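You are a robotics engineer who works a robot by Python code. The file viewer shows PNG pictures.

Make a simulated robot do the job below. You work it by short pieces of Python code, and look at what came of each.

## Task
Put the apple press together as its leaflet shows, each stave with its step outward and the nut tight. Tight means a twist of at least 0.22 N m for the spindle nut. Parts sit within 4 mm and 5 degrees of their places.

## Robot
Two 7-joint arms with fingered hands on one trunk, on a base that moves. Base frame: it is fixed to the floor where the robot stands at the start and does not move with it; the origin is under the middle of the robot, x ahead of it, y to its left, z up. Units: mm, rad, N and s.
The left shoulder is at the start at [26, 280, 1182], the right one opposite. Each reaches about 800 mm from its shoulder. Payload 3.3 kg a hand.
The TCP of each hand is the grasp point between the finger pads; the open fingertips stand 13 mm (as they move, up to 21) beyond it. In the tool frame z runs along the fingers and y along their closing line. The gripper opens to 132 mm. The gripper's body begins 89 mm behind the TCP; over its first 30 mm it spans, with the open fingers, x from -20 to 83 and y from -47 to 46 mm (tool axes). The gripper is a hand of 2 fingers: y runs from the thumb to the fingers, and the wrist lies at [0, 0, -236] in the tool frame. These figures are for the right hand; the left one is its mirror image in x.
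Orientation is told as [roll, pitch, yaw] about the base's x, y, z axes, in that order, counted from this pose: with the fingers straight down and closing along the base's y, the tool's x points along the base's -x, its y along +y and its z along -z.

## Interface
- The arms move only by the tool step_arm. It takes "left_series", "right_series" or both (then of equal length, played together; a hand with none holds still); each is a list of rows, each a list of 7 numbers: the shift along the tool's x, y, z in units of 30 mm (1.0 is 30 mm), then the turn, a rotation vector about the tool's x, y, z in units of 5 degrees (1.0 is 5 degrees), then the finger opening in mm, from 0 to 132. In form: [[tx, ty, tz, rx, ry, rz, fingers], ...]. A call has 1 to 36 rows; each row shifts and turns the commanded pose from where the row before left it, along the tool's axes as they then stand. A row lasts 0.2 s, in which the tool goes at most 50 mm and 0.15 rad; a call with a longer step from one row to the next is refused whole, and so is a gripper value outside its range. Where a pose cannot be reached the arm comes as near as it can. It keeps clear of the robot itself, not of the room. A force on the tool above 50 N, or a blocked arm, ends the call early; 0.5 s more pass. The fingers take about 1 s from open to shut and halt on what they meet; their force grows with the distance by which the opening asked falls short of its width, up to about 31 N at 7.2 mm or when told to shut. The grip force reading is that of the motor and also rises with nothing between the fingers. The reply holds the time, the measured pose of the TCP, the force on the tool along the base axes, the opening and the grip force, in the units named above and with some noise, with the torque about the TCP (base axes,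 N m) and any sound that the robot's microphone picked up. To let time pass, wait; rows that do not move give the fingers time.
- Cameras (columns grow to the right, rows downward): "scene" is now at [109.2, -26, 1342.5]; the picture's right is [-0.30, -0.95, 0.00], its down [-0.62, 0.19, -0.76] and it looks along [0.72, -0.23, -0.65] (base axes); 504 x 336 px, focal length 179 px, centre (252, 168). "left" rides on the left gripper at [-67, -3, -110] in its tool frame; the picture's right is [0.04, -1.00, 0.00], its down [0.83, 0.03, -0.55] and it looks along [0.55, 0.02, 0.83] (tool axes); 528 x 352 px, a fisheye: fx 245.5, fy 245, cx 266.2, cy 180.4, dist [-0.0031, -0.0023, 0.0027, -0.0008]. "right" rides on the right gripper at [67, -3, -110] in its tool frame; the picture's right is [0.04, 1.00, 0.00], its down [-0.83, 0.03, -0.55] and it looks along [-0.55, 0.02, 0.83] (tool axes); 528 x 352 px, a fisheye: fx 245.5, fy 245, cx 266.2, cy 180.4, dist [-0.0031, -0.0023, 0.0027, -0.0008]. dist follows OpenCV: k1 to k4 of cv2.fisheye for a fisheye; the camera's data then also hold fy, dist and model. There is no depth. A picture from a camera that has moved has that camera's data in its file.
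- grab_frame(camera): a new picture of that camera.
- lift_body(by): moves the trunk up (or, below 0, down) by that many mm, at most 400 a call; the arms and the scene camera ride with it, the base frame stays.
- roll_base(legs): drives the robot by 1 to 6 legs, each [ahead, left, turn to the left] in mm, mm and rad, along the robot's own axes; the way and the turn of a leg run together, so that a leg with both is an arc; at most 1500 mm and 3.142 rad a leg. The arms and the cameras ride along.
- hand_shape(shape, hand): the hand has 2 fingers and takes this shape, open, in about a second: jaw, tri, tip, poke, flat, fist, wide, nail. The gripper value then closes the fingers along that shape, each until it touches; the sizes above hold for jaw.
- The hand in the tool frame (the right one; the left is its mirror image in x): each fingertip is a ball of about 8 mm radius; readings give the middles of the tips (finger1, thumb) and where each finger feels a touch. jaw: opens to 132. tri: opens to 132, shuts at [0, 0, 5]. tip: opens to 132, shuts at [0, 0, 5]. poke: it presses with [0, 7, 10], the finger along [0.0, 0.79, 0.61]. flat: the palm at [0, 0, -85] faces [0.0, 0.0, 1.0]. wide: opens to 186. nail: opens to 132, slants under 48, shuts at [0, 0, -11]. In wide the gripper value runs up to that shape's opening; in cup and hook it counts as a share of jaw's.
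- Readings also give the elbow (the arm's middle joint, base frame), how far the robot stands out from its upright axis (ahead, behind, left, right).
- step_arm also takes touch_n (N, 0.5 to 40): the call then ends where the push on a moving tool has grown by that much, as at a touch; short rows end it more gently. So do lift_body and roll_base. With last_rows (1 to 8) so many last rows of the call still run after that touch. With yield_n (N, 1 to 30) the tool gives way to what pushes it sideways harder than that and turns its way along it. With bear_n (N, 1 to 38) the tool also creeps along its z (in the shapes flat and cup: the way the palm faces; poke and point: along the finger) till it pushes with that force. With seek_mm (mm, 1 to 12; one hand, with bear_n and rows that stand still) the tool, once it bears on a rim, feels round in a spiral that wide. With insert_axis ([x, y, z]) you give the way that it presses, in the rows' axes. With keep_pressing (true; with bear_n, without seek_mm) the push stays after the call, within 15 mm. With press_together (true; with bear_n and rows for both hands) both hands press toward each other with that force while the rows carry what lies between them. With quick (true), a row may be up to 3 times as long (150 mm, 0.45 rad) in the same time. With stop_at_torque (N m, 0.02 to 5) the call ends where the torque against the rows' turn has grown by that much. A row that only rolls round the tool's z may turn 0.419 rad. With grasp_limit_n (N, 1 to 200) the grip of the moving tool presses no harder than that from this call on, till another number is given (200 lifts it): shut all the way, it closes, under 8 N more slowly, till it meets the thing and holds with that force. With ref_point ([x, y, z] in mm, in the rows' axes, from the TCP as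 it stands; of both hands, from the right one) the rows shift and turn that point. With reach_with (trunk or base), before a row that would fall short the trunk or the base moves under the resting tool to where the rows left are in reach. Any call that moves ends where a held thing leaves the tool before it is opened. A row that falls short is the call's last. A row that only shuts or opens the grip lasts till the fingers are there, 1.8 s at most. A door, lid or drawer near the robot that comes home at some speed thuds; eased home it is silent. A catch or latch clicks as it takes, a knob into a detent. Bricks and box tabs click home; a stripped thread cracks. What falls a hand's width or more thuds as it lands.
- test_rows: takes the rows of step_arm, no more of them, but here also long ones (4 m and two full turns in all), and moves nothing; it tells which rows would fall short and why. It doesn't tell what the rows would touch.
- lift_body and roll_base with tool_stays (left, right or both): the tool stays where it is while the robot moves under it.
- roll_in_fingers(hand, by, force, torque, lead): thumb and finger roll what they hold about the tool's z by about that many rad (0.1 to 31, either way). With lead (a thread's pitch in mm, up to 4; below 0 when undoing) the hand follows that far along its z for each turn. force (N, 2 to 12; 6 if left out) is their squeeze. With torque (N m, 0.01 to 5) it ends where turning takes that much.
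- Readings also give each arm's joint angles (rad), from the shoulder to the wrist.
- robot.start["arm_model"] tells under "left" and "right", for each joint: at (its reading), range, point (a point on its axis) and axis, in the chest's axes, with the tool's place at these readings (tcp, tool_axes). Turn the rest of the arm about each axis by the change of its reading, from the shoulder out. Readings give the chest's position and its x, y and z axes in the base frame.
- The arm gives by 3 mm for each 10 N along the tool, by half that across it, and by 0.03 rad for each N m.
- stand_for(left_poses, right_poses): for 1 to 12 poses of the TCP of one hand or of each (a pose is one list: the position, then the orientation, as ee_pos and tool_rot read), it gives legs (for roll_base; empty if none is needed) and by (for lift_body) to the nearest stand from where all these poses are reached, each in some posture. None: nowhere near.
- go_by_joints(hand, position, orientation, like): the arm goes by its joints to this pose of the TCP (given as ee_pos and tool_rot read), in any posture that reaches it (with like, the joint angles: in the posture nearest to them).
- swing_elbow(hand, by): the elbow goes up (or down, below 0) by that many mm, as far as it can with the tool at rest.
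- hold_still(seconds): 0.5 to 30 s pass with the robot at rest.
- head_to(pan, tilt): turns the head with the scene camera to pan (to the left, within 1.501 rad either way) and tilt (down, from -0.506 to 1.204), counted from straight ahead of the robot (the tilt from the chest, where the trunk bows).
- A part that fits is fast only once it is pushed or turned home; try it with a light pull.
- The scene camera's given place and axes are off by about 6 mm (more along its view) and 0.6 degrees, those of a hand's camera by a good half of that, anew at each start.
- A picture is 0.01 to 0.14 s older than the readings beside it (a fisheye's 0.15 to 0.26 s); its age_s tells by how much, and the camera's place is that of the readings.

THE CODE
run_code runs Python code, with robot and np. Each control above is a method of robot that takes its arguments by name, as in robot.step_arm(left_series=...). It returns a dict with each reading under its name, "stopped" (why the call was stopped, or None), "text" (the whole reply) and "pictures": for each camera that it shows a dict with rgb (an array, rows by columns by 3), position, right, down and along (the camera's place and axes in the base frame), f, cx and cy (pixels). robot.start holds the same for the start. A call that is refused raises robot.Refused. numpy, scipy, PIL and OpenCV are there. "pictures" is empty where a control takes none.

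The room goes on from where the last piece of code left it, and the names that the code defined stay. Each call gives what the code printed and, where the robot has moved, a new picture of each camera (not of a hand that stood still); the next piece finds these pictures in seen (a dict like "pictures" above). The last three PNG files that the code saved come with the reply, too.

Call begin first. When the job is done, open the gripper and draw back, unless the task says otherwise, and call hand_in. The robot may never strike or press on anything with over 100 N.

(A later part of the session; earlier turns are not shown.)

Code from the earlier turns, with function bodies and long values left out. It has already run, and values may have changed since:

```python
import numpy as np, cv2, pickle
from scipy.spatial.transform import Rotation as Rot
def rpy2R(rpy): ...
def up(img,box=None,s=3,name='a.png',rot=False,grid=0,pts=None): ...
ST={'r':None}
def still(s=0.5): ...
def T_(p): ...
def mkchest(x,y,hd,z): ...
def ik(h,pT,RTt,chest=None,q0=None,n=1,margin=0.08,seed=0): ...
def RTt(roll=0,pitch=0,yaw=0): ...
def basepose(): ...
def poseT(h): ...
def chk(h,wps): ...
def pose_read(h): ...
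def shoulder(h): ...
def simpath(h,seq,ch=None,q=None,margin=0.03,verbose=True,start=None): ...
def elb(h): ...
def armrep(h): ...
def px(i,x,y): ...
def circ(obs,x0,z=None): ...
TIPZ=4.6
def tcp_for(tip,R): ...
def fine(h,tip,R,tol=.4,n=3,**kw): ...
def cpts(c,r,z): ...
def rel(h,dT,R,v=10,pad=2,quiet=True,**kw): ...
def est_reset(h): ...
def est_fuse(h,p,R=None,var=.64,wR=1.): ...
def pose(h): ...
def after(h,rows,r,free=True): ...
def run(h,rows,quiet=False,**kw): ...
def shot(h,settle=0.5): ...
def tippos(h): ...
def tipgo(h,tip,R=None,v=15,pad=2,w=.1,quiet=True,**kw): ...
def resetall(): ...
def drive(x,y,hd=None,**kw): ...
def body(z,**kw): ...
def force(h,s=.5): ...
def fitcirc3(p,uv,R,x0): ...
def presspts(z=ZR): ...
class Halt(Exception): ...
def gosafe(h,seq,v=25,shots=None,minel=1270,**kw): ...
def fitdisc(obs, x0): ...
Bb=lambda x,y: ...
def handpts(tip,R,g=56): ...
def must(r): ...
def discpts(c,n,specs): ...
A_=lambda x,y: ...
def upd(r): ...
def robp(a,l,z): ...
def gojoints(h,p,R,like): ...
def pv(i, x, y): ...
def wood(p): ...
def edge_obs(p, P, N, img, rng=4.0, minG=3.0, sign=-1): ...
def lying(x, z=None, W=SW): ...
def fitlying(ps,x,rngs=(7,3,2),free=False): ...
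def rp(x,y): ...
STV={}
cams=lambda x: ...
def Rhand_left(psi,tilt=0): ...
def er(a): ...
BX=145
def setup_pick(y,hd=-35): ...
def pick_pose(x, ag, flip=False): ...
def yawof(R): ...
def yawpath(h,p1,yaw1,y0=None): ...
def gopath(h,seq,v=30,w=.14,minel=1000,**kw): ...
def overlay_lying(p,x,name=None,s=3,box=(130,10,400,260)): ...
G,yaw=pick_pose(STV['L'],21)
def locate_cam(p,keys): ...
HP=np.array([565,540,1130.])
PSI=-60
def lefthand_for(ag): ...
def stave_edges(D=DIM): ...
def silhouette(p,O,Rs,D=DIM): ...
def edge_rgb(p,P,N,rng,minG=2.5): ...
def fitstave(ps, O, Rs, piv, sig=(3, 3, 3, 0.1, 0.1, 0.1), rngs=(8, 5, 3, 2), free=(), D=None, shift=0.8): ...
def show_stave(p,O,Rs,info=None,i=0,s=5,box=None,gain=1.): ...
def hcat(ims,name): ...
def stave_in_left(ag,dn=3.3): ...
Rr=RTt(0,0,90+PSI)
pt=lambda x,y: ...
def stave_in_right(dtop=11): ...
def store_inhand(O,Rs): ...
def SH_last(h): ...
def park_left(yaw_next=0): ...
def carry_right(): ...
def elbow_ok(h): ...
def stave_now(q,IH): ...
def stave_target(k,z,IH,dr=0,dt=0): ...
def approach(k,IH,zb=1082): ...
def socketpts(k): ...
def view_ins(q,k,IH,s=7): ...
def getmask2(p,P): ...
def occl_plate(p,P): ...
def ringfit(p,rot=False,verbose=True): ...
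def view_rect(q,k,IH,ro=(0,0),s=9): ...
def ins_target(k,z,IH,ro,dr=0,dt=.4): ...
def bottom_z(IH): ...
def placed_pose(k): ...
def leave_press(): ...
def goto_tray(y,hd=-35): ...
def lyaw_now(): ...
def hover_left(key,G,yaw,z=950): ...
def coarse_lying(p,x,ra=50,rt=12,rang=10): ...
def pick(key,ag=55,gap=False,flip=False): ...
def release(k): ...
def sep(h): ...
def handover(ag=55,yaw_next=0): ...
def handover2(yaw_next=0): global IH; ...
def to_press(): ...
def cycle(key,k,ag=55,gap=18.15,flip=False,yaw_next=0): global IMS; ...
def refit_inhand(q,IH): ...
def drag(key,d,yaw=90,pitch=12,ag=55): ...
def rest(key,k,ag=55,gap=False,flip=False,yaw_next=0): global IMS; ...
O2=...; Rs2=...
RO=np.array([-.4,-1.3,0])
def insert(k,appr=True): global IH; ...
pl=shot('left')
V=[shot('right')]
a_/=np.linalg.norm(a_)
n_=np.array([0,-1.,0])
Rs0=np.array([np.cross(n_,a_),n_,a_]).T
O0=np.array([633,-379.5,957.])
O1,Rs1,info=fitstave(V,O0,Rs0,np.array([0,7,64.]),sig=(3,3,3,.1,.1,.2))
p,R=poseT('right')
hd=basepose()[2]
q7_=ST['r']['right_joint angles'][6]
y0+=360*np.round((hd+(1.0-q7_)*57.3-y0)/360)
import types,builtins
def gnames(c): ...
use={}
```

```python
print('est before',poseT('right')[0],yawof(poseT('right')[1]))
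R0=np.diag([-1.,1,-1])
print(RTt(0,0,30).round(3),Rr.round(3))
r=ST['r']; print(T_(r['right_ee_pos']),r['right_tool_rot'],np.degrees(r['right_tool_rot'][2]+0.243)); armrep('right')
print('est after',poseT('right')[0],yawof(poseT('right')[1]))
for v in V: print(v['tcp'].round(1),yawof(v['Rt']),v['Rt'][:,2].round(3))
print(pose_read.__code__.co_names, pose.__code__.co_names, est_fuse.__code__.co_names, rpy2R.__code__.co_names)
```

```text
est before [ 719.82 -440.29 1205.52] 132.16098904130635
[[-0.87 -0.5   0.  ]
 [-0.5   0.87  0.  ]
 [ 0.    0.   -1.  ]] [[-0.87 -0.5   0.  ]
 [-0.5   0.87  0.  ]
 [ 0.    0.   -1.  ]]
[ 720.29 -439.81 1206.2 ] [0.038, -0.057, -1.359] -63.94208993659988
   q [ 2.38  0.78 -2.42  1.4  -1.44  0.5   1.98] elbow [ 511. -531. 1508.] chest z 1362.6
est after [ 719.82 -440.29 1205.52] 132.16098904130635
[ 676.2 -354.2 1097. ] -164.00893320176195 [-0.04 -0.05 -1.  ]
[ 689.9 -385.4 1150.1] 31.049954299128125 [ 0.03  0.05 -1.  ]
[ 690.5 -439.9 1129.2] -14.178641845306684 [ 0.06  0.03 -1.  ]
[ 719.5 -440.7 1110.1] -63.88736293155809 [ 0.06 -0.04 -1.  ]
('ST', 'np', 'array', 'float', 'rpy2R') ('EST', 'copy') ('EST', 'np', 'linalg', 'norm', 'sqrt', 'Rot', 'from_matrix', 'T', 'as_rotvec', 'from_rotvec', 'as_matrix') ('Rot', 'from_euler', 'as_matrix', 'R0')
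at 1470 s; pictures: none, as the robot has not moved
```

```python
resetall(); print(poseT('right')[0],yawof(poseT('right')[1]),poseT('left')[0],yawof(poseT('left')[1]))
hd=basepose()[2]
gopath('right',yawpath('right',robp(390,-130,1205),hd+30,-64)); elbow_ok('right'); armrep('right')
must(drive(100,-260,25)); must(drive(100,-260,0)); must(drive(BX,-560,0)); robot.head_to(pan=0.3,tilt=0.8)
SO,SR=O1.copy(),Rs1.copy()
G=SO+SR@[0,6.8,62]; print(G)
gopath('left',[(robp(370,240,1160),RTt(0,0,0))])
gopath('left',yawpath('left',[G[0],G[1]-20,1160],177,lyaw_now())); armrep('left')
pl=shot('left'); O2,Rs2,info=fitstave([pl],SO,SR,np.array([0,7,64.]),sig=(.5,3,3,.01,.01,.01),rngs=(6,4,2)); print(O2-SO,info['n'],info['med'])
hcat([show_stave(pl,O2,Rs2,info,0,5)],'a.png')
```

```text
[ 720.29 -439.81 1206.2 ] -63.942089936599864 [ 357.15  178.48 1131.9 ] 25.324734544782388
   q [ 2.32  0.15 -2.11  1.68 -1.08  0.69  0.98] elbow [ 493. -355. 1552.] chest z 1363.2
base [ 102.3 -259.3   25.1] STOP None
base [ 110.3 -259.9   -0.2] STOP None
base [ 137.8 -562.1   -0.1] STOP None
[ 694.38 -386.76  962.84]
Traceback (most recent call last):
  File "code124", line 8, in <module>
    gopath('left',yawpath('left',[G[0],G[1]-20,1160],177,lyaw_now())); armrep('left')
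    ~~~~~~^^^^^^^^^^^^^^^^^^^^^^^^^^^^^^^^^^^^^^^^^^^^^^^^^^^^^^^^^^^
Halt: NOT REACHABLE left hand would fall short: row 8, 9 (row 8: joint 3 at its end (1 is at the shoulder); short by 15.0 mm and 0.227 rad; another posture of the arm reaches the last pose; with reach_with the robot looks for a place from which the rows are in reach)
at 1483 s; pictures: scene, right, left
```

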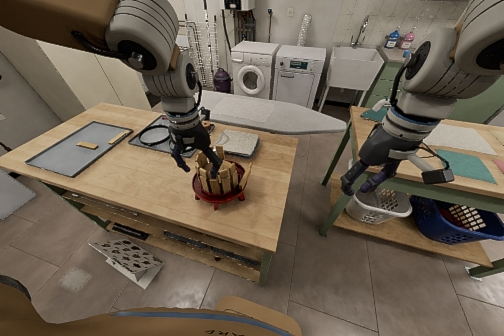

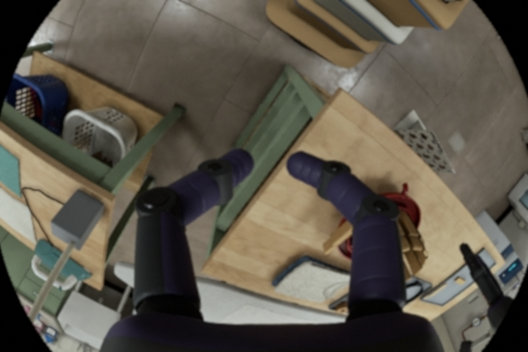

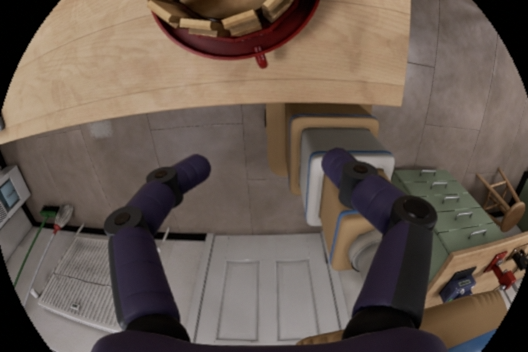

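```python
must(drive(120,-600,0)); must(drive(120,-600,-30)); robot.head_to(pan=0.8,tilt=0.75)
print(poseT('left')[0],lyaw_now())
gopath('left',yawpath('left',[G[0],G[1]-20,1160],177,lyaw_now())); armrep('left')
pl=shot('left'); O2,Rs2,info=fitstave([pl],SO,SR,np.array([0,7,64.]),sig=(.5,3,3,.01,.01,.01),rngs=(6,4,2)); print(O2-SO,info['n'],info['med'])
hcat([show_stave(pl,O2,Rs2,info,0,5)],'a.png')
```

```text
base [ 116.8 -602.7   -0.1] STOP None
base [ 119.6 -598.6  -30.1] STOP None
[ 559.85 -576.02 1159.  ] -29.736509567289733
   q [ 2.25  0.86 -2.31  1.49 -1.42  0.43  0.98] elbow [ 532. -276. 1476.] chest z 1364.3
[-0.59 -1.21  0.07] [65] 0.2761656203465642
at 1495 s; pictures: scene, right, left, a.png
```

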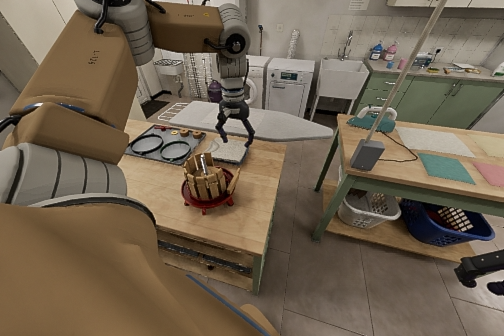

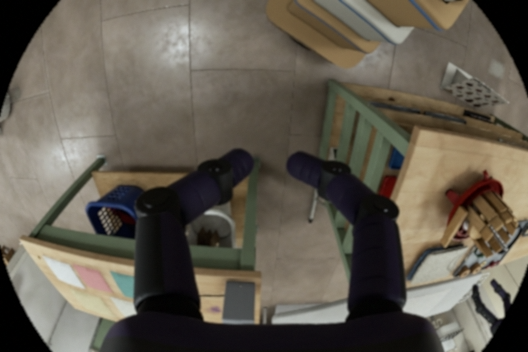

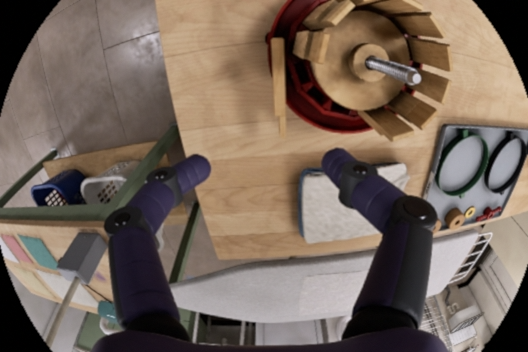

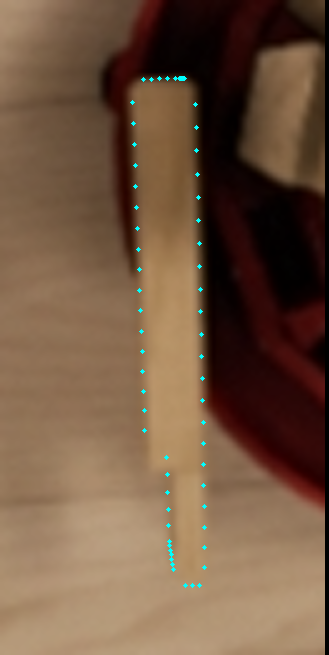

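```python
tl=np.radians(12); t_,n_,aS=SR[:,0],SR[:,1],SR[:,2]
zz=-t_*np.cos(tl)-aS*np.sin(tl); Rg=np.array([np.cross(n_,zz),n_,zz]).T
SO=O2.copy(); G=SO+SR@[0,6.8,62]
must(run('left',[[0,0,0,0,0,0,28.]]*3,quiet=True,grasp_limit_n=8))
gopath('left',[(tcp_for(G+[5,0,110],Rg),Rg)],v=15); armrep('left')
must(tipgo('left',G+[0,0,35],Rg,v=8,touch_n=2.5)); pl=shot('left')
O2,Rs2,info=fitstave([pl],SO,SR,np.array([0,7,64.]),sig=(.5,3,3,.01,.01,.01),rngs=(6,4,2)); print(O2-SO,info['n'],info['med'])
print(tippos('left')[0],ST['r']['left_fingertips'])
hcat([show_stave(pl,O2,Rs2,info,0,4,box=(180,0,360,220))],'a.png')
```

```text
q [ 1.94  0.72 -2.41  1.07 -1.34  0.67  0.72] elbow [ 560. -325. 1429.] chest z 1364.3
[1.21 0.07 0.04] [52] 0.15965655751147745
[ 693.81 -388.95  997.64] [[0.5, 21.8, 5.8], [0.3, -23.0, 5.1]]
at 1503 s; pictures: scene, left, a.png
```

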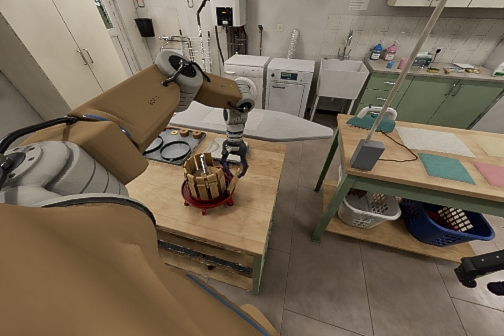

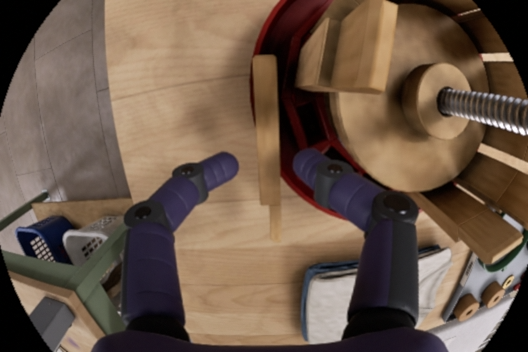

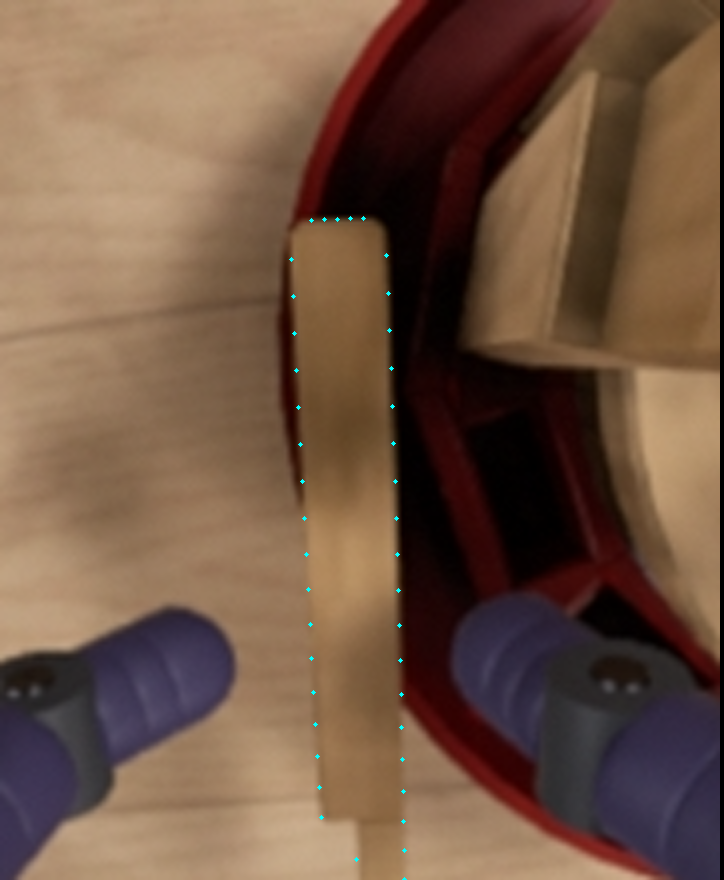

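```python
SO=O2.copy(); G=SO+SR@[0.5,6.8+.5,62]
must(tipgo('left',G,Rg,v=3,touch_n=2)); pl=shot('left')
O2,Rs2,info=fitstave([pl],SO,SR,np.array([0,7,64.]),sig=(.5,3,3,.01,.01,.01),rngs=(6,4,2)); print(O2-SO,info['n'],info['med'])
d=(O2+SR@[0,7.3,62]-tippos('left')[0])@SR; print('tip error t,n,a',d)
I1=show_stave(pl,O2,Rs2,info,0,3,box=(180,30,360,260))
assert abs(d[1])<2.5
if abs(d[1])>.5: must(rel('left',SR[:,1]*d[1],Rg,v=1))
for g in (22,17,13,8): must(run('left',[[0,0,0,0,0,0,float(g)]]*3,quiet=True))
still(.5); print(sep('left'),ST['r']['left_gripper_force'],ST['r'].get('left_touch'))
assert 22<sep('left')<31
must(run('left',[[0,0,0,0,0,0,4.]]*3,quiet=True,grasp_limit_n=20)); print(sep('left'),ST['r']['left_gripper_force'],ST['r'].get('left_touch'))
must(rel('left',[0,-3,25],Rg,v=4)); pl=shot('left')
hcat([I1,up(pl,(180,30,360,260),3,None)],'a.png')
```

```text
[ 0.08  0.13 -1.27] [52] 0.17987789942210144
tip error t,n,a [-1.75  0.23  0.2 ]
26.4 8.5 [[-0.4, 7.6, 4.4], [0.2, -6.3, 4.6]]
24.700000000000003 20.0 [[0.2, 6.8, 4.0], [-0.5, -6.9, 3.0]]
at 1514 s; pictures: scene, left, a.png
```

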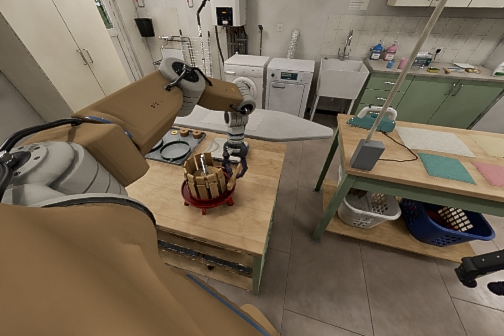

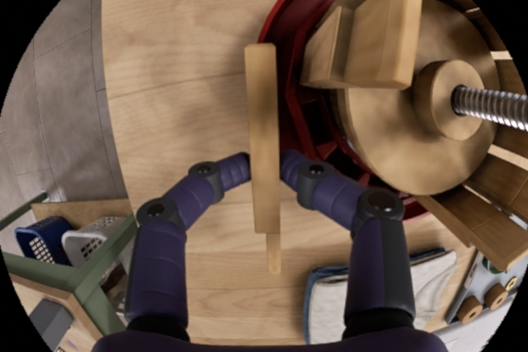

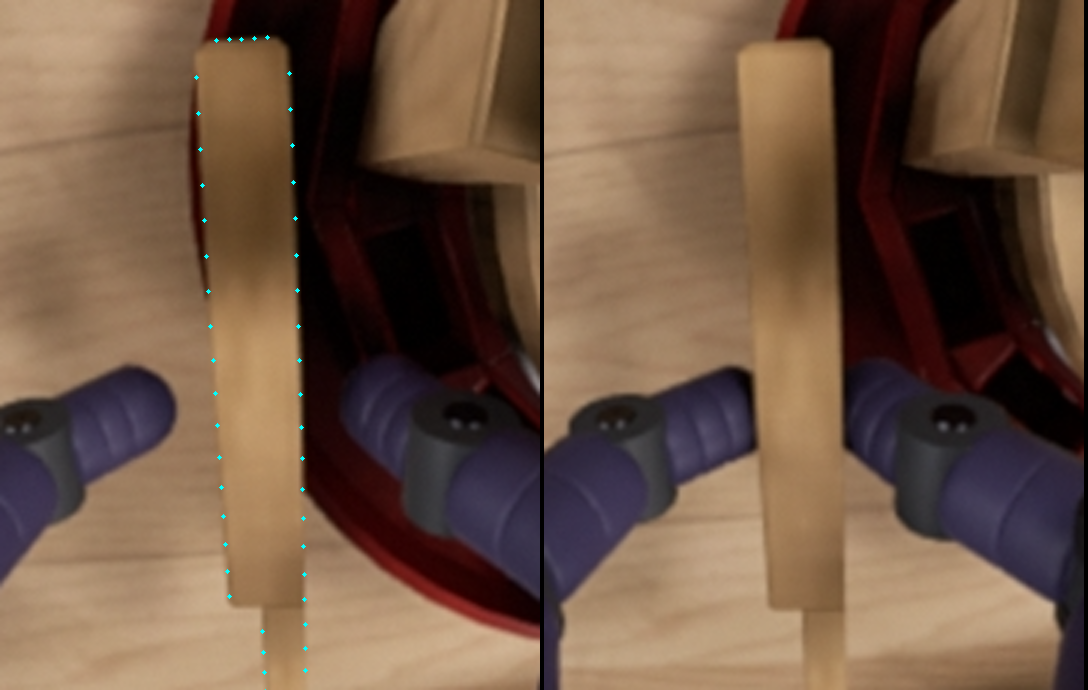

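```python
O3,Rs3,info=fitstave([pl],O2+[0,-3,25],SR,np.array([0,7,62.]),sig=(2,1,2,.04,.04,.04),rngs=(6,4,2)); print(info['n'],info['med'],info['x']*[1,1,1,57,57,57])
tp=pl['tcp']+TIPZ*pl['Rt'][:,2]; IL=dict(o=pl['Rt'].T@(O3-tp),R=pl['Rt'].T@Rs3); print(IL['o'],IL['R'].round(2))
must(rel('left',[0,-30,60],Rg,v=10,touch_n=4))
gopath('left',[(np.array([690,-430,1160.]),Rg)],v=20)
hd=basepose()[2]
gopath('left',[(robp(400,250,1160),Rot.from_euler('z',-40,degrees=True).as_matrix()@Rg),(robp(380,130,1160),Rot.from_euler('z',-87,degrees=True).as_matrix()@Rg)]); armrep('left')
must(drive(120,-600,0)); must(drive(120,-90,0)); robot.head_to(pan=0,tilt=0.6)
HP2=np.array([540,-175,1130.])
zl=np.array([.5,-.866,0]); aa2=np.array([0,0,1.]); nn2=np.cross(zl,aa2); Rs_t=np.array([np.cross(nn2,aa2),nn2,aa2]).T
Rl=Rs_t@IL['R'].T; Ot=HP2-Rs_t@[0,4,128]; tipl=Ot-Rl@IL['o']; print(tipl,Rl.round(2))
gopath('left',[(tcp_for(tipl,Rl),Rl)]); armrep('left'); pl=shot('left')
O4,Rs4=stave_now(pl,IL); O4,Rs4,info=fitstave([pl],O4,Rs4,np.array([0,7,62.]),sig=(1,1,1,.04,.04,.04),rngs=(6,4,2)); print(info['n'],info['med'],info['x']*[1,1,1,57,57,57])
hcat([show_stave(pl,O4,Rs4,info,0,3)],'a.png')
```

```text
[48] 0.2219916522109572 [-0.89  0.33  0.15 -0.32 -1.08  0.2 ]
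[-59.85  -6.94  13.88] [[-0.19 -0.    0.98]
 [ 0.01  1.    0.  ]
 [-0.98  0.01 -0.19]]
   q [ 2.19 -0.1  -2.2   1.45 -1.2   0.78  0.36] elbow [ 464. -531. 1518.] chest z 1362.7
base [ 119.8 -599.4    0.3] STOP None
base [122.3 -90.3   0.1] STOP None
[ 536.44 -174.29 1063.42] [[ 0.1  -0.87  0.48]
 [-0.16 -0.49 -0.85]
 [ 0.98  0.   -0.19]]
   q [ 1.1   0.36 -2.05  1.72  0.56 -0.31 -0.49] elbow [ 386.  269. 1223.] chest z 1362.3
[49] 0.39121428613142345 [ 2.28 -0.35  1.97  0.16 -4.37 -0.53]
at 1533 s; pictures: scene, right, left, a.png
```

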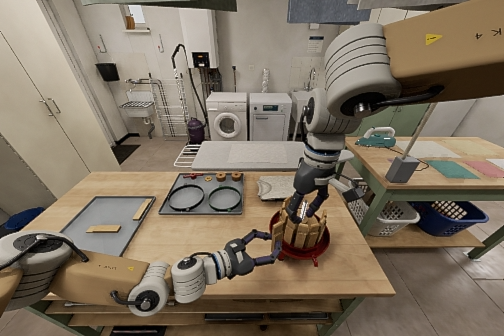

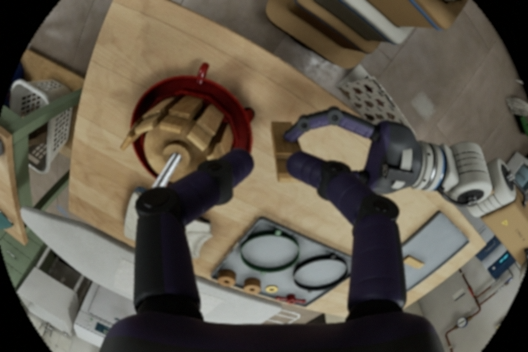

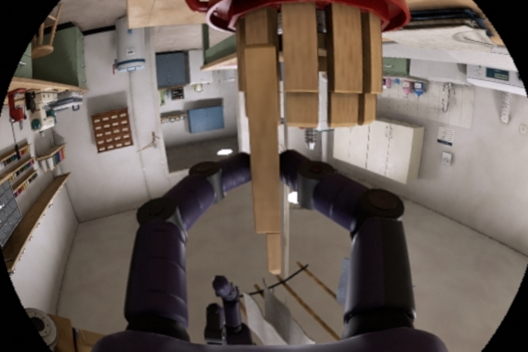

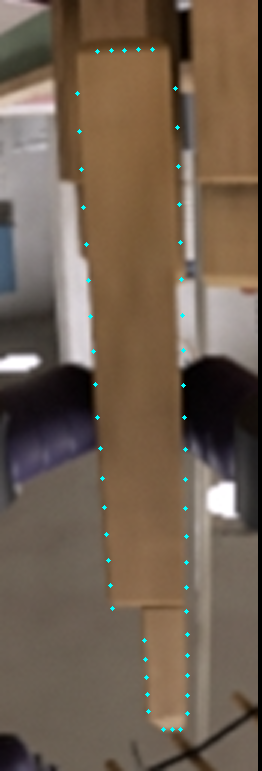

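```python
O4,Rs4=stave_now(pl,IL); top=O4+Rs4@[0,4,128]; print(top)
must(run('right',[[0,0,0,0,0,0,34.]]*2,quiet=True,grasp_limit_n=20))
gopath('right',[(tcp_for(top+[25,15,60],Rr),Rr)],v=15); qa=shot('right')
R120=RTt(0,0,120)
gopath('right',[(tcp_for(top+[0,0,60],RTt(0,0,75)),RTt(0,0,75)),(tcp_for(top+[0,0,30],R120),R120)],v=15); elbow_ok('right'); qb=shot('right')
O5,Rs5,info=fitstave([qb,qa],O4,Rs4,np.array([0,7,62.]),sig=(1,1,1,.03,.03,.03),rngs=(6,4,2)); print(info['n'],info['med'],info['x'][:6]*[1,1,1,57,57,57],info['x'][6:])
hcat([show_stave(qb,O5,Rs5,info,0,5),show_stave(qa,O5,Rs5,info,1,5),show_stave(pl,O5,Rs5,None,0,2)],'a.png')
```

```text
[ 540.55 -172.43 1130.22]
[56, 52] 0.157682432686018 [-2.48  0.32 -0.24  0.34  1.46  1.26] [ 0.29  0.49 -0.01]
at 1541 s; pictures: scene, right, a.png
```

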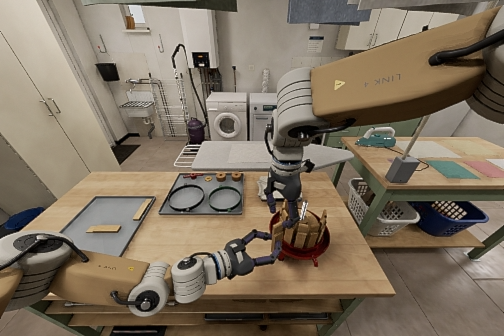

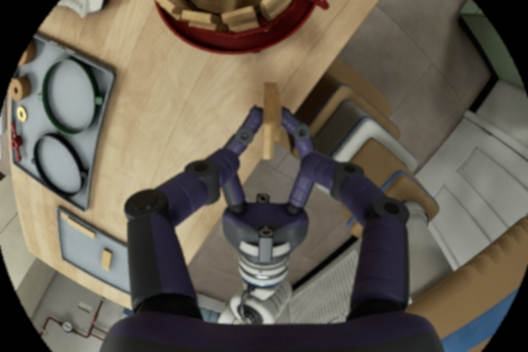

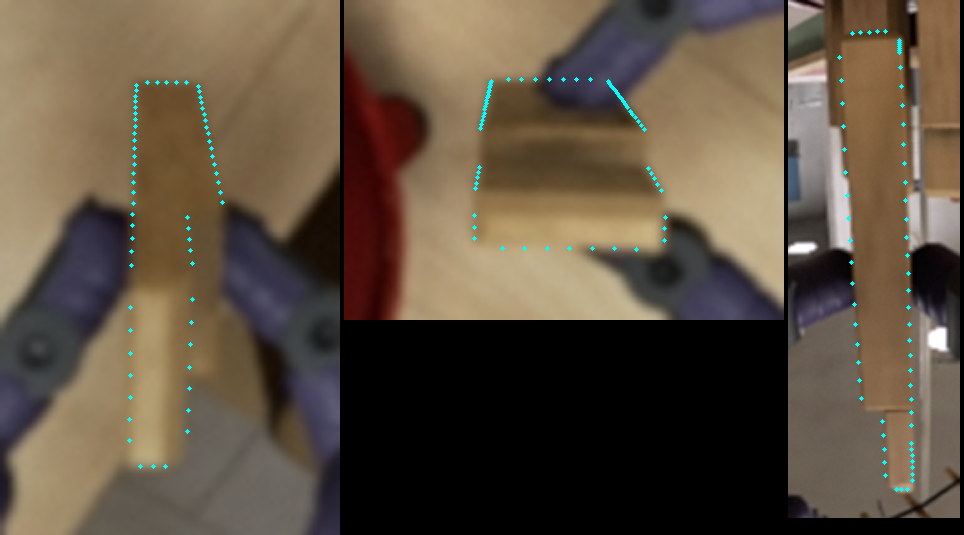

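```python
top=O5+Rs5@[0,4,128]
Rq=np.array([np.cross(Rs5[:,1],-Rs5[:,2]),Rs5[:,1],-Rs5[:,2]]).T; print(Rq.round(2),R120.round(2))
must(tipgo('right',top-Rs5[:,2]*11,Rq,v=8,touch_n=3)); q2=shot('right')
IMS=[show_stave(q2,O5,Rs5,s=3,box=(210,90,330,220))]
for g in(13,0): must(run('right',[[0,0,0,0,0,0,float(g)]]*2,quiet=True))
still(.5); print(sep('right'),ST['r']['right_gripper_force'],ST['r'].get('right_touch'))
assert 15<sep('right')<23 and ST['r']['right_gripper_force']>15
for g in(24,60): must(run('left',[[0,0,0,0,0,0,float(g)]]*2,quiet=True))
Rh=Rhand_left(PSI)
must(rel('left',-Rl[:,2]*45,Rl,v=12))
must(tipgo('left',top-Rh[:,2]*45-[0,0,55],Rh,v=12))
pr,Rn=poseT('right'); gopath('right',[(pr,RTt(0,0,75)),(pr,Rr)],v=15)
must(tipgo('left',top-Rh[:,2]*35-[0,0,55],Rh,v=12)); p7=shot('left',1); q5=shot('right',0)
O,Rs,piv=stave_in_right()
O2,Rs2,info=fitstave([q5,p7],O,Rs,piv,sig=(2,1,3,.08,.08,.08)); print('both fit',info['n'],round(info['med'],2),info['x']*[1,1,1,57,57,57,1,1,1])
IMS.append(show_stave(q5,O2,Rs2,info,0,3)); IMS.append(show_stave(p7,O2,Rs2,info,1,2))
tp=q5['tcp']+TIPZ*q5['Rt'][:,2]; IH=dict(o=q5['Rt'].T@(O2-tp),R=q5['Rt'].T@Rs2); print('IH',IH['o']); hcat(IMS,'a.png')
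```

```text
[[ 0.52 -0.85  0.01]
 [-0.85 -0.52 -0.02]
 [ 0.03  0.   -1.  ]] [[ 0.5  -0.87  0.  ]
 [-0.87 -0.5   0.  ]
 [ 0.    0.   -1.  ]]
17.4 20.2 [[-0.4, 4.9, 4.9], [-0.1, -4.1, 4.3]]
both fit [63, 53] 0.2 [-0.08 -0.17  1.41 -1.16 -0.   -0.06  0.05 -0.27  1.05]
IH [  0.05  -5.8  115.49]
at 1556 s; pictures: scene, right, left, a.png
```

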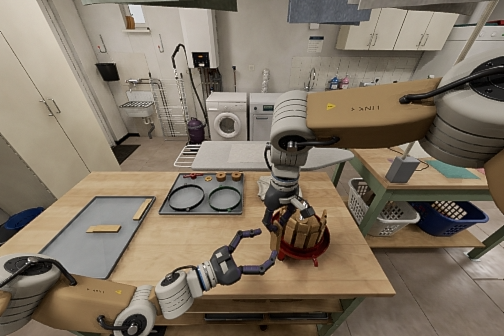

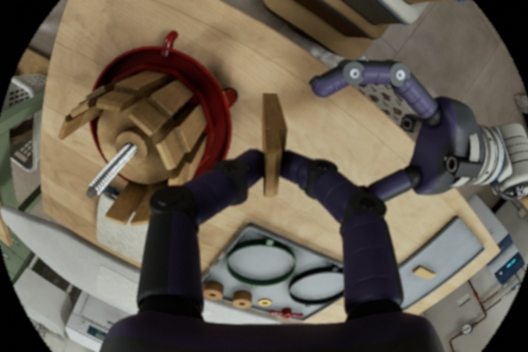

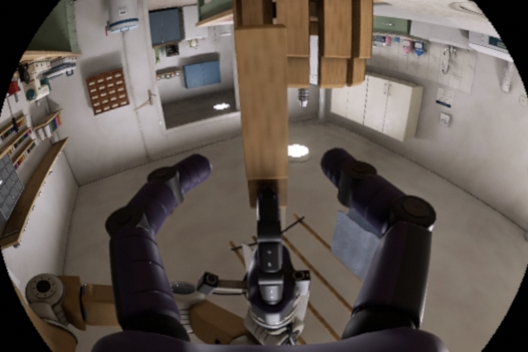

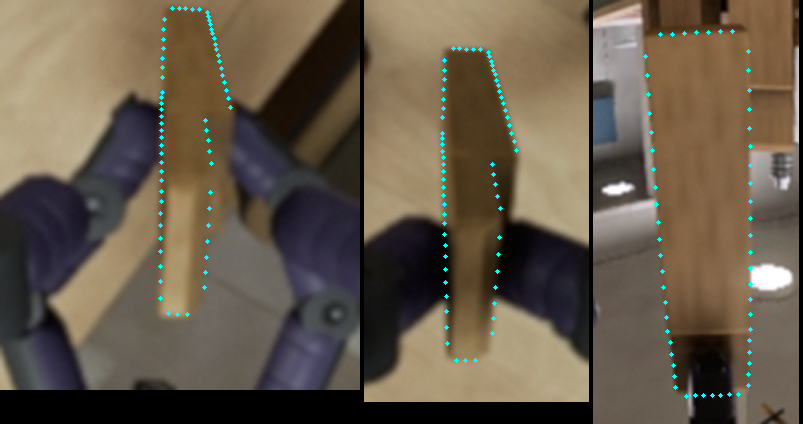

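```python
def refit_inhand(q,IH,strict=True):
    O,Rs=stave_now(q,IH); piv=Rs.T@(q['tcp']+TIPZ*q['Rt'][:,2]-O)
    O2,Rs2,info=fitstave([q],O,Rs,piv,sig=(.5,.25,.2,.03,.03,.004),rngs=(5,3,2))
    tp=q['tcp']+TIPZ*q['Rt'][:,2]; J=dict(o=q['Rt'].T@(O2-tp),R=q['Rt'].T@Rs2)
    print('inhand',info['n'],round(info['med'],2),'d',info['x']*[1,1,1,57,57,57],'o',J['o'])
    if strict and (info['n'][0]<49 or info['med']>.5 or np.linalg.norm(J['o']-IH['o'])>4.5):
        hcat([show_stave(q,O,Rs,s=4,box=(210,60,330,220)),show_stave(q,O2,Rs2,s=4,box=(210,60,330,220))],'a.png'); raise Halt('in-hand fit doubtful')
    return J
tpl,Rl_=tippos('left')
gopath('left',[(tcp_for(robp(345,65,1090),Rl_),Rl_),(robp(350,150,1130),RTt(0,0,180+PSI)),(robp(350,220,1130),RTt(0,0,90)),(robp(350,240,1130),RTt(0,0,60))])
pr,_=poseT('right'); gopath('right',[(np.r_[pr[:2],1205],Rr)],v=25); carry_right()
must(drive(120,-185,0)); must(drive(120,-185,25)); must(drive(BX,-185,25)); robot.head_to(pan=-0.75,tilt=0.75)
def above(k):
    global IH
    approach(k,IH)
    q=shot('right'); IH=refit_inhand(q,IH)
    must(tipgo('right',*ins_target(k,1062,IH,RO,dt=0),v=10,touch_n=3))
    must(tipgo('right',*ins_target(k,1000,IH,RO,dt=0),v=6,touch_n=2.5)); q=shot('right'); IH=refit_inhand(q,IH)
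    must(tipgo('right',*ins_target(k,958,IH,RO,dt=0),v=6,touch_n=2.5)); q=shot('right'); IH=refit_inhand(q,IH)
    ro=ringfit(q)
    if np.linalg.norm(ro[:2]-RO[:2])>1.8: hcat([view_rect(q,k,IH,RO,s=7)],'a.png'); raise Halt('ring offset large')
    must(tipgo('right',*ins_target(k,955,IH,ro),v=3)); q9=shot('right'); hcat([view_rect(q9,k,IH,ro,7),view_ins(q9,k,IH,5)],'a.png')
    return ro
ro=above(9)
```

```text
base [ 117.1 -186.8    0. ] STOP None
base [ 118.4 -183.2   25.1] STOP None
base [ 145.4 -189.8   25.1] STOP None
inhand [56] 0.25 d [-0.06 -0.1   0.02 -0.4   0.32 -0.2 ] o [  0.78  -6.71 115.42]
inhand [56] 0.36 d [ 0.06 -0.06  0.06 -0.21  0.28 -0.35] o [  1.32  -7.19 115.33]
inhand [56] 0.27 d [-0.08 -0.05  0.02  0.12 -0.16 -0.13] o [  1.08  -7.01 115.32]
ring offset [ 0.87 -1.74] rot deg 0.0 n 3744 rms 0.275
at 1587 s; pictures: scene, right, left, a.png
```

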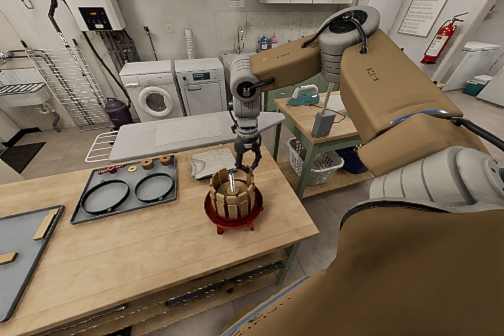

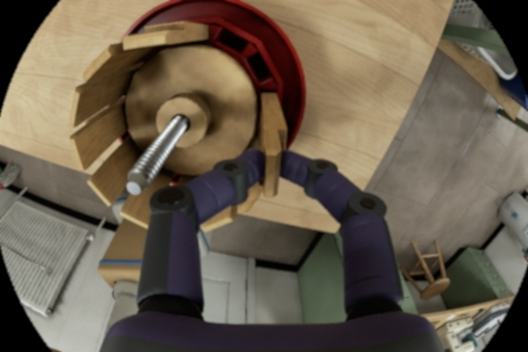

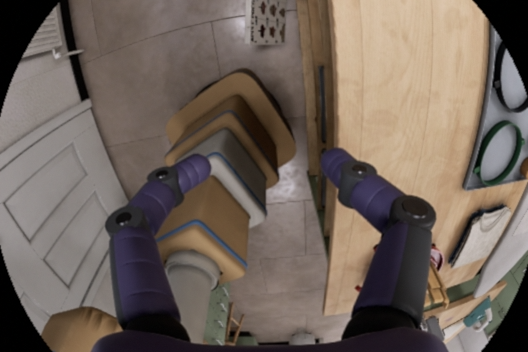

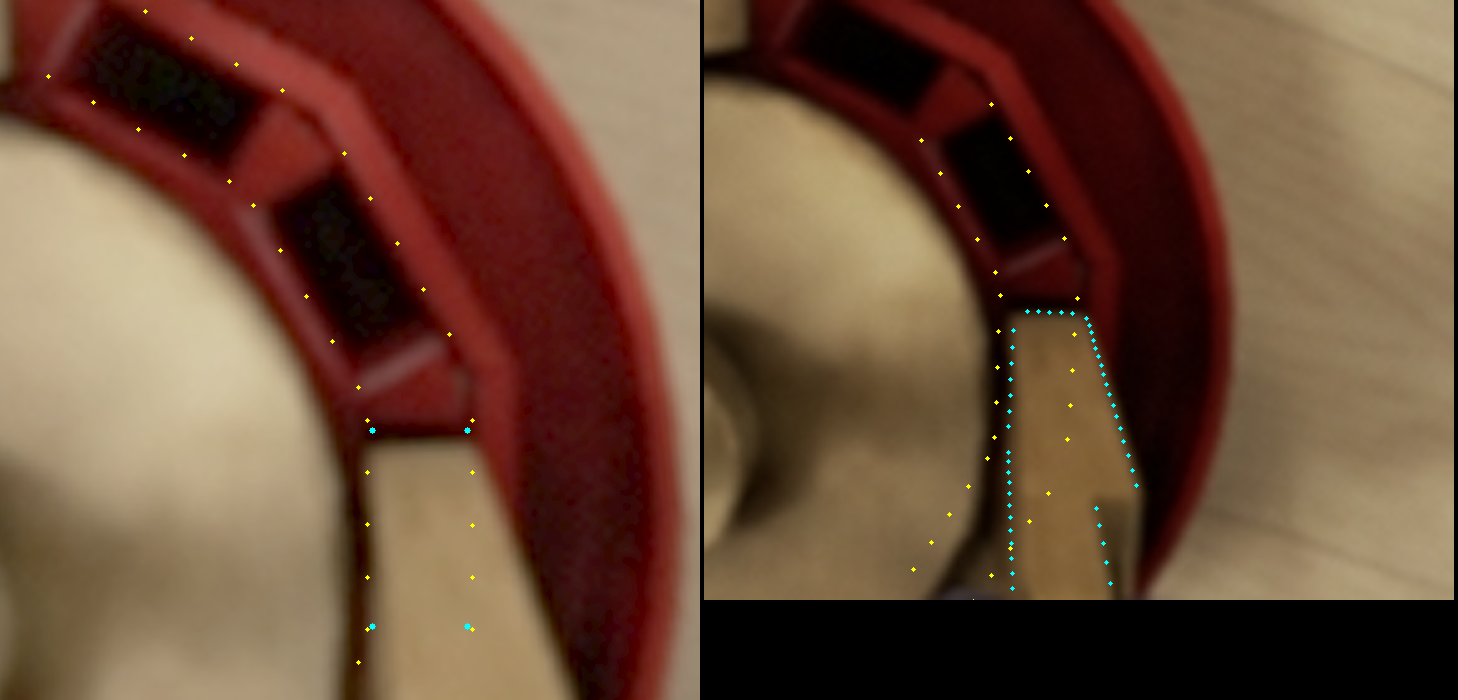

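```python
def down(k,ro):
    r=tipgo('right',*ins_target(k,923,IH,ro),v=1.5,touch_n=2); zb=bottom_z(IH); print('bottom',round(zb,1))
    q=shot('right'); hcat([view_ins(q,k,IH,5)],'a.png'); return zb,r['stopped']
print(down(9,ro))
```

```text
right t 1590.9 pos [ 678.35 -353.77 1051.5 ] rpy [   1.5   -0.4 -164.7] F [-0.6  0.7 -0.6] M [-0.   -0.02  0.01] w 2.6 gf 19.1 STOP: stopped in row 18 (right hand): the force on the tool changed by as much as was asked; the commanded pose now lies on the row's line, as far along as the tool got
bottom 931.4
(np.float64(931.4288394602983), "stopped in row 18 (right hand): the force on the tool changed by as much as was asked; the commanded pose now lies on the row's line, as far along as the tool got")
at 1591 s; pictures: scene, right, a.png
```

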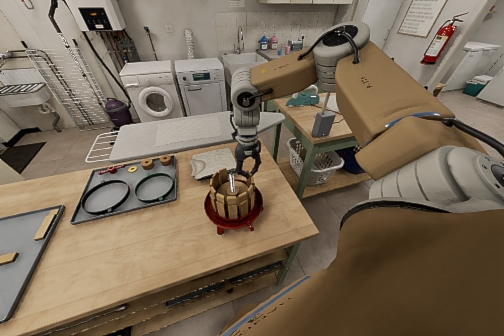

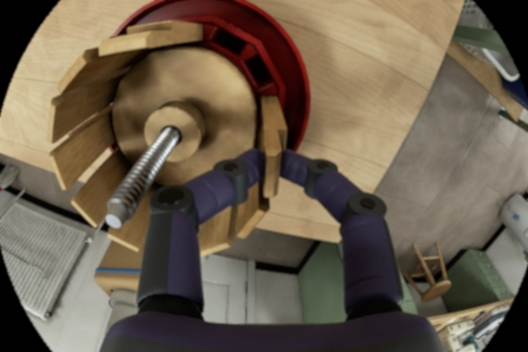

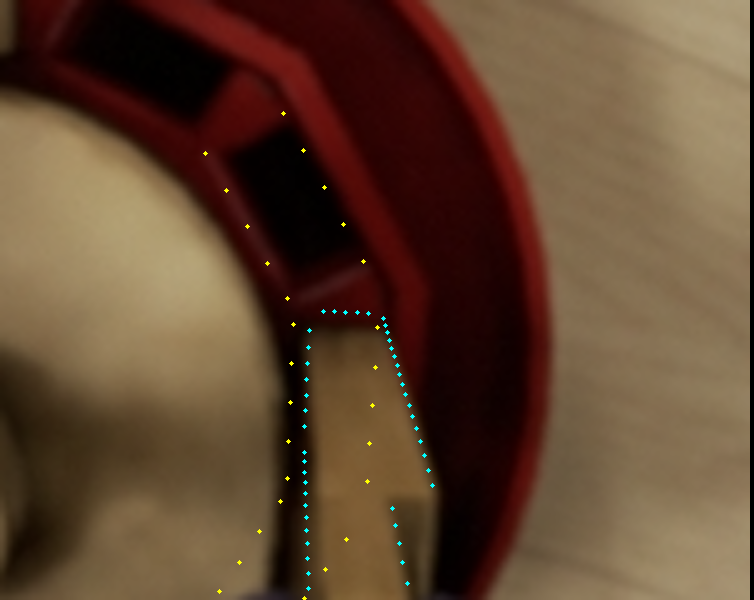

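```python
IMS=[]; release(9); hcat(IMS,'b.png')
LEAF=np.array([[265,235],[460,205],[520,630],[318,655]],float)
def base_margin(x,y,hd):
    c,s=np.cos(np.radians(hd)),np.sin(np.radians(hd)); P=np.vstack([np.linspace(LEAF[i],LEAF[(i+1)%4],30) for i in range(4)])-[x,y]
    Q=np.abs(P@np.array([[c,-s],[s,c]]))-[282,253]
    return float(np.min(np.linalg.norm(np.maximum(Q,0),axis=1)+np.minimum(Q.max(1),0)))
def drv(x,y,hd,**kw):
    b0_=np.array(basepose()); m=min(base_margin(*(b0_+(np.array([x,y,hd])-b0_)*t)) for t in np.linspace(0,1,25)) if LEAF is not None else 999
    if m<30: raise Halt('base too near the leaflet %.0f'%m)
    return must(drive(x,y,hd,**kw))
for c_ in [(145,-20,-35),(145,-40,-35),(145,-185,25),(145,-185,0),(222,-120,90),(120,-200,45)]: print(c_,round(base_margin(*c_)))
p,R=poseT('right'); gopath('right',[(np.r_[p[:2],1205],R)],v=25)
gopath('right',yawpath('right',robp(390,-130,1205),basepose()[2]+30,195)); elbow_ok('right'); armrep('right')
drv(130,-200,25); drv(130,-200,-35); drv(BX,-35,-35); robot.head_to(pan=1.0,tilt=0.7); print(STV, lyaw_now())
```

```text
press [-0.43  0.05  1.67]
(145, -20, -35) 25
(145, -40, -35) 41
(145, -185, 25) 66
(145, -185, 0) 140
(222, -120, 90) 43
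(120, -200, 45) 128
   q [ 2.24  0.18 -1.99  1.66 -1.24  0.63  0.92] elbow [ 507. -354. 1535.] chest z 1364.3
base [ 130.8 -192.4   25.1] STOP None
base [ 132.4 -203.8  -34.9] STOP None
base [140.6 -33.9 -34.8] STOP None
{'X': array([707.6 , 488.59,   1.56]), 'R': array([801.15, 395.32,  -0.01])} 25.324734544782384
at 1613 s; pictures: scene, right, left, b.png
```

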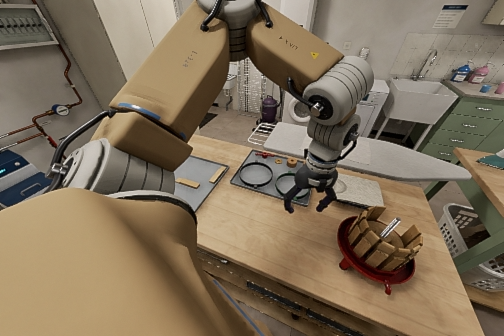

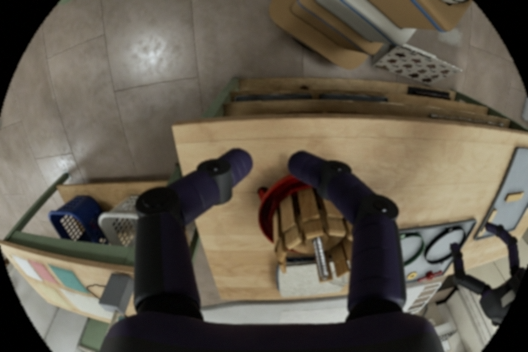

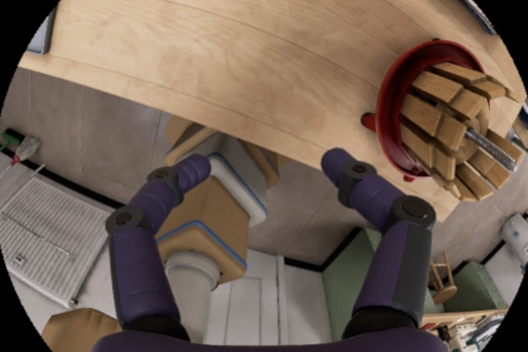

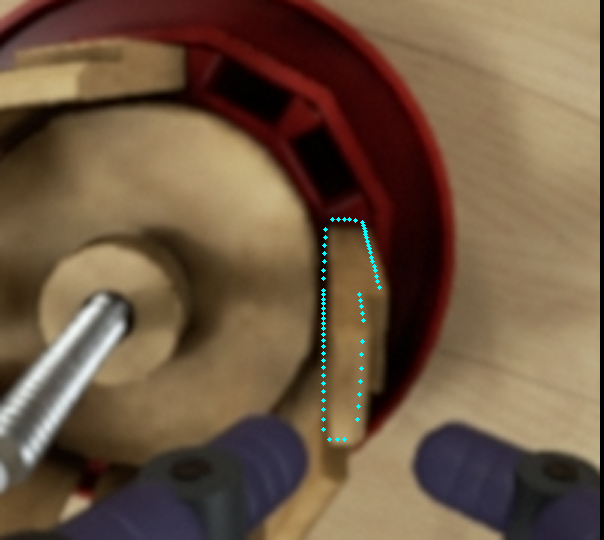

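```python
print(pick_pose(STV['X'],60),pick_pose(STV['R'],60)); armrep('left')
for yaw in (270,-90):
    seq=yawpath('left',[708,489,1000],yaw,lyaw_now())+[(np.array([708,489,895.]),RTt(0,0,yaw))]
    print(yaw,chk('left',seq))
seq=yawpath('left',[780,400,1000],90,lyaw_now())+[(np.array([805,395,905.]),RTt(0,12,90))]; print('drag',chk('left',seq))
seq=yawpath('left',[780,430,1000],180,lyaw_now())+[(np.array([780,430,895.]),RTt(0,0,180))]; print('R',chk('left',seq))
```

```text
(array([707.68, 498.59,   0.  ]), np.float64(269.5820490948086)) (array([811.15, 395.27,   0.  ]), np.float64(179.68999607467714))
   q [ 2.24  0.5  -2.22  2.05 -1.05  0.38 -0.63] elbow [ 571.  152. 1516.] chest z 1365.2
270 left hand would fall short: row 7, 8, 9, 10, 11, 12, 13 (row 7: joint 3, 5 at its end (1 is at the shoulder); short by 47.0 mm and 0.349 rad; another posture of the arm reaches the last pose; with reach_with the robot looks for a place from which the rows are in reach)
-90 left hand would fall short: row 4, 5, 6, 7 (row 4: joint 3, 5 at its end (1 is at the shoulder); short by 93.0 mm and 0.332 rad; another posture of the arm reaches the last pose; with reach_with the robot looks for a place from which the rows are in reach)
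drag left hand would fall short: row 5 (row 5: joint 3 at its end (1 is at the shoulder); short by 41.0 mm and 0.087 rad; the last pose is in reach with the trunk moved by -100.0 mm; with reach_with the robot looks for a place from which the rows are in reach)
R left hand would fall short: row 7 (row 7: joint 3 at its end (1 is at the shoulder); short by 12.0 mm and 0.0 rad; the last pose is in reach with the trunk moved by -50.0 mm; with reach_with the robot looks for a place from which the rows are in reach)
at 1613 s; pictures: scene
```

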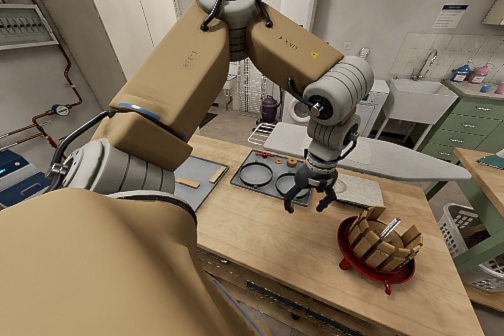

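```python
qL=np.array(ST['r']['left_joint angles'])
def reach_cost(x,y,hd,z,targets,q7guess=None):
    ch=mkchest(x,y,hd,z); out=[]
    for P,R,yw in targets:
        q0=np.array([2.0,.9,-2.2,1.3,-1.2,.5,np.clip(np.radians(yw-hd)-2.3,-2.9,2.9)])
        e,q,pts=ik('left',np.array(P,float),R,ch,q0=q0,margin=.04)[0]; out.append((round(e,1),q.round(2)))
    return out
tX=[([708,499,898],RTt(0,0,270),270),([708,499,990],RTt(0,0,270),270)]
tX2=[([708,499,898],RTt(0,0,-90),-90),([708,499,990],RTt(0,0,-90),-90)]
tR=[([811,395,905],RTt(0,12,90),90),([790,430,898],RTt(0,0,180),180),([790,430,990],RTt(0,0,180),180)]
for x,y,hd in [(145,-34,-35),(160,-62,-20),(190,-75,-8),(205,-83,0),(120,30,-45),(60,150,-60),(-20,480,-90),(230,965,-90)]:
    for z in (1365,1270):
        print((x,y,hd,z),round(base_margin(x,y,hd)),'X',[e for e,q in reach_cost(x,y,hd,z,tX)],[e for e,q in reach_cost(x,y,hd,z,tX2)],'R',[e for e,q in reach_cost(x,y,hd,z,tR)])
```

```text
(145, -34, -35, 1365) 36 X [0.2, 0.1] [197.3, 198.4] R [40.8, 14.6, 2.7]
(145, -34, -35, 1270) 36 X [0.1, 17.1] [199.3, 217.1] R [6.8, 2.9, 20.3]
(160, -62, -20, 1365) 62 X [56.2, 6.7] [209.0, 205.0] R [63.0, 51.2, 33.3]
(160, -62, -20, 1270) 62 X [6.9, 19.4] [205.0, 208.2] R [52.7, 33.8, 46.2]
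(190, -75, -8, 1365) 62 X [36.9, 25.9] [217.4, 210.1] R [82.4, 72.0, 57.3]
(190, -75, -8, 1270) 62 X [26.0, 31.0] [209.9, 209.7] R [69.4, 56.9, 47.6]
(205, -83, 0, 1365) 35 X [57.3, 42.7] [228.3, 216.6] R [102.4, 91.4, 77.1]
(205, -83, 0, 1270) 35 X [42.4, 44.4] [217.7, 217.1] R [91.7, 78.5, 77.9]
(120, 30, -45, 1365) -6 X [0.0, 0.1] [180.9, 37.8] R [21.3, 0.2, 0.2]
(120, 30, -45, 1270) -6 X [0.1, 28.8] [38.5, 0.0] R [0.1, 0.2, 3.9]
(60, 150, -60, 1365) -33 X [0.3, 0.0] [67.5, 9.7] R [14.4, 0.1, 0.3]
(60, 150, -60, 1270) -33 X [0.0, 32.2] [8.7, 0.0] R [0.2, 0.3, 11.2]
(-20, 480, -90, 1365) 32 X [0.1, 0.1] [0.2, 0.0] R [33.6, 17.3, 0.1]
(-20, 480, -90, 1270) 32 X [0.1, 34.8] [0.0, 0.0] R [8.3, 0.1, 16.1]
(230, 965, -90, 1365) 28 X [21.6, 0.1] [0.1, 0.2] R [62.3, 70.9, 55.2]
(230, 965, -90, 1270) 28 X [0.6, 22.8] [0.2, 0.0] R [43.8, 56.8, 60.1]
at 1613 s; pictures: none, as the robot has not moved
```

```python
print(reach_cost(*basepose(),1365,tX))
y0=lyaw_now()
for P1 in ([620,250,1080],[650,350,1020]):
  for yw in (270,90):
    seq=[(np.array(P1)*t+poseT('left')[0]*(1-t),RTt(0,0,y0+(yw-y0)*t)) for t in (.33,.66,1)]+[(np.array([708,499,960.]),RTt(0,0,yw)),(np.array([708,499,895.]),RTt(0,0,yw))]
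    print(P1,yw,chk('left',seq))
```

```text
[(0.3, array([ 1.01,  1.26, -2.45,  0.56, -0.24,  0.83,  2.24])), (0.0, array([ 1.7 ,  1.4 , -2.53,  0.66, -1.01,  0.63,  1.61]))]
[620, 250, 1080] 270 left hand would fall short: row 8, 9, 10, 11, 12 (row 8: joint 3, 5 at its end (1 is at the shoulder); short by 22.0 mm and 0.297 rad; another posture of the arm reaches the last pose; with reach_with the robot looks for a place from which the rows are in reach)
[620, 250, 1080] 90 left hand would fall short: row 3, 4, 5, 6 (row 3: joint 3, 5 at its end (1 is at the shoulder); short by 56.0 mm and 0.209 rad; another posture of the arm reaches the last pose; with reach_with the robot looks for a place from which the rows are in reach)
[650, 350, 1020] 270 left hand would fall short: row 7, 8, 9, 10, 11, 12 (row 7: joint 3, 5 at its end (1 is at the shoulder); short by 42.0 mm and 0.419 rad; another posture of the arm reaches the last pose; with reach_with the robot looks for a place from which the rows are in reach)
[650, 350, 1020] 90 left hand would fall short: row 3, 4, 5, 6 (row 3: joint 3, 5 at its end (1 is at the shoulder); short by 136.0 mm and 0.384 rad; another posture of the arm reaches the last pose; with reach_with the robot looks for a place from which the rows are in reach)
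at 1613 s; pictures: scene
```

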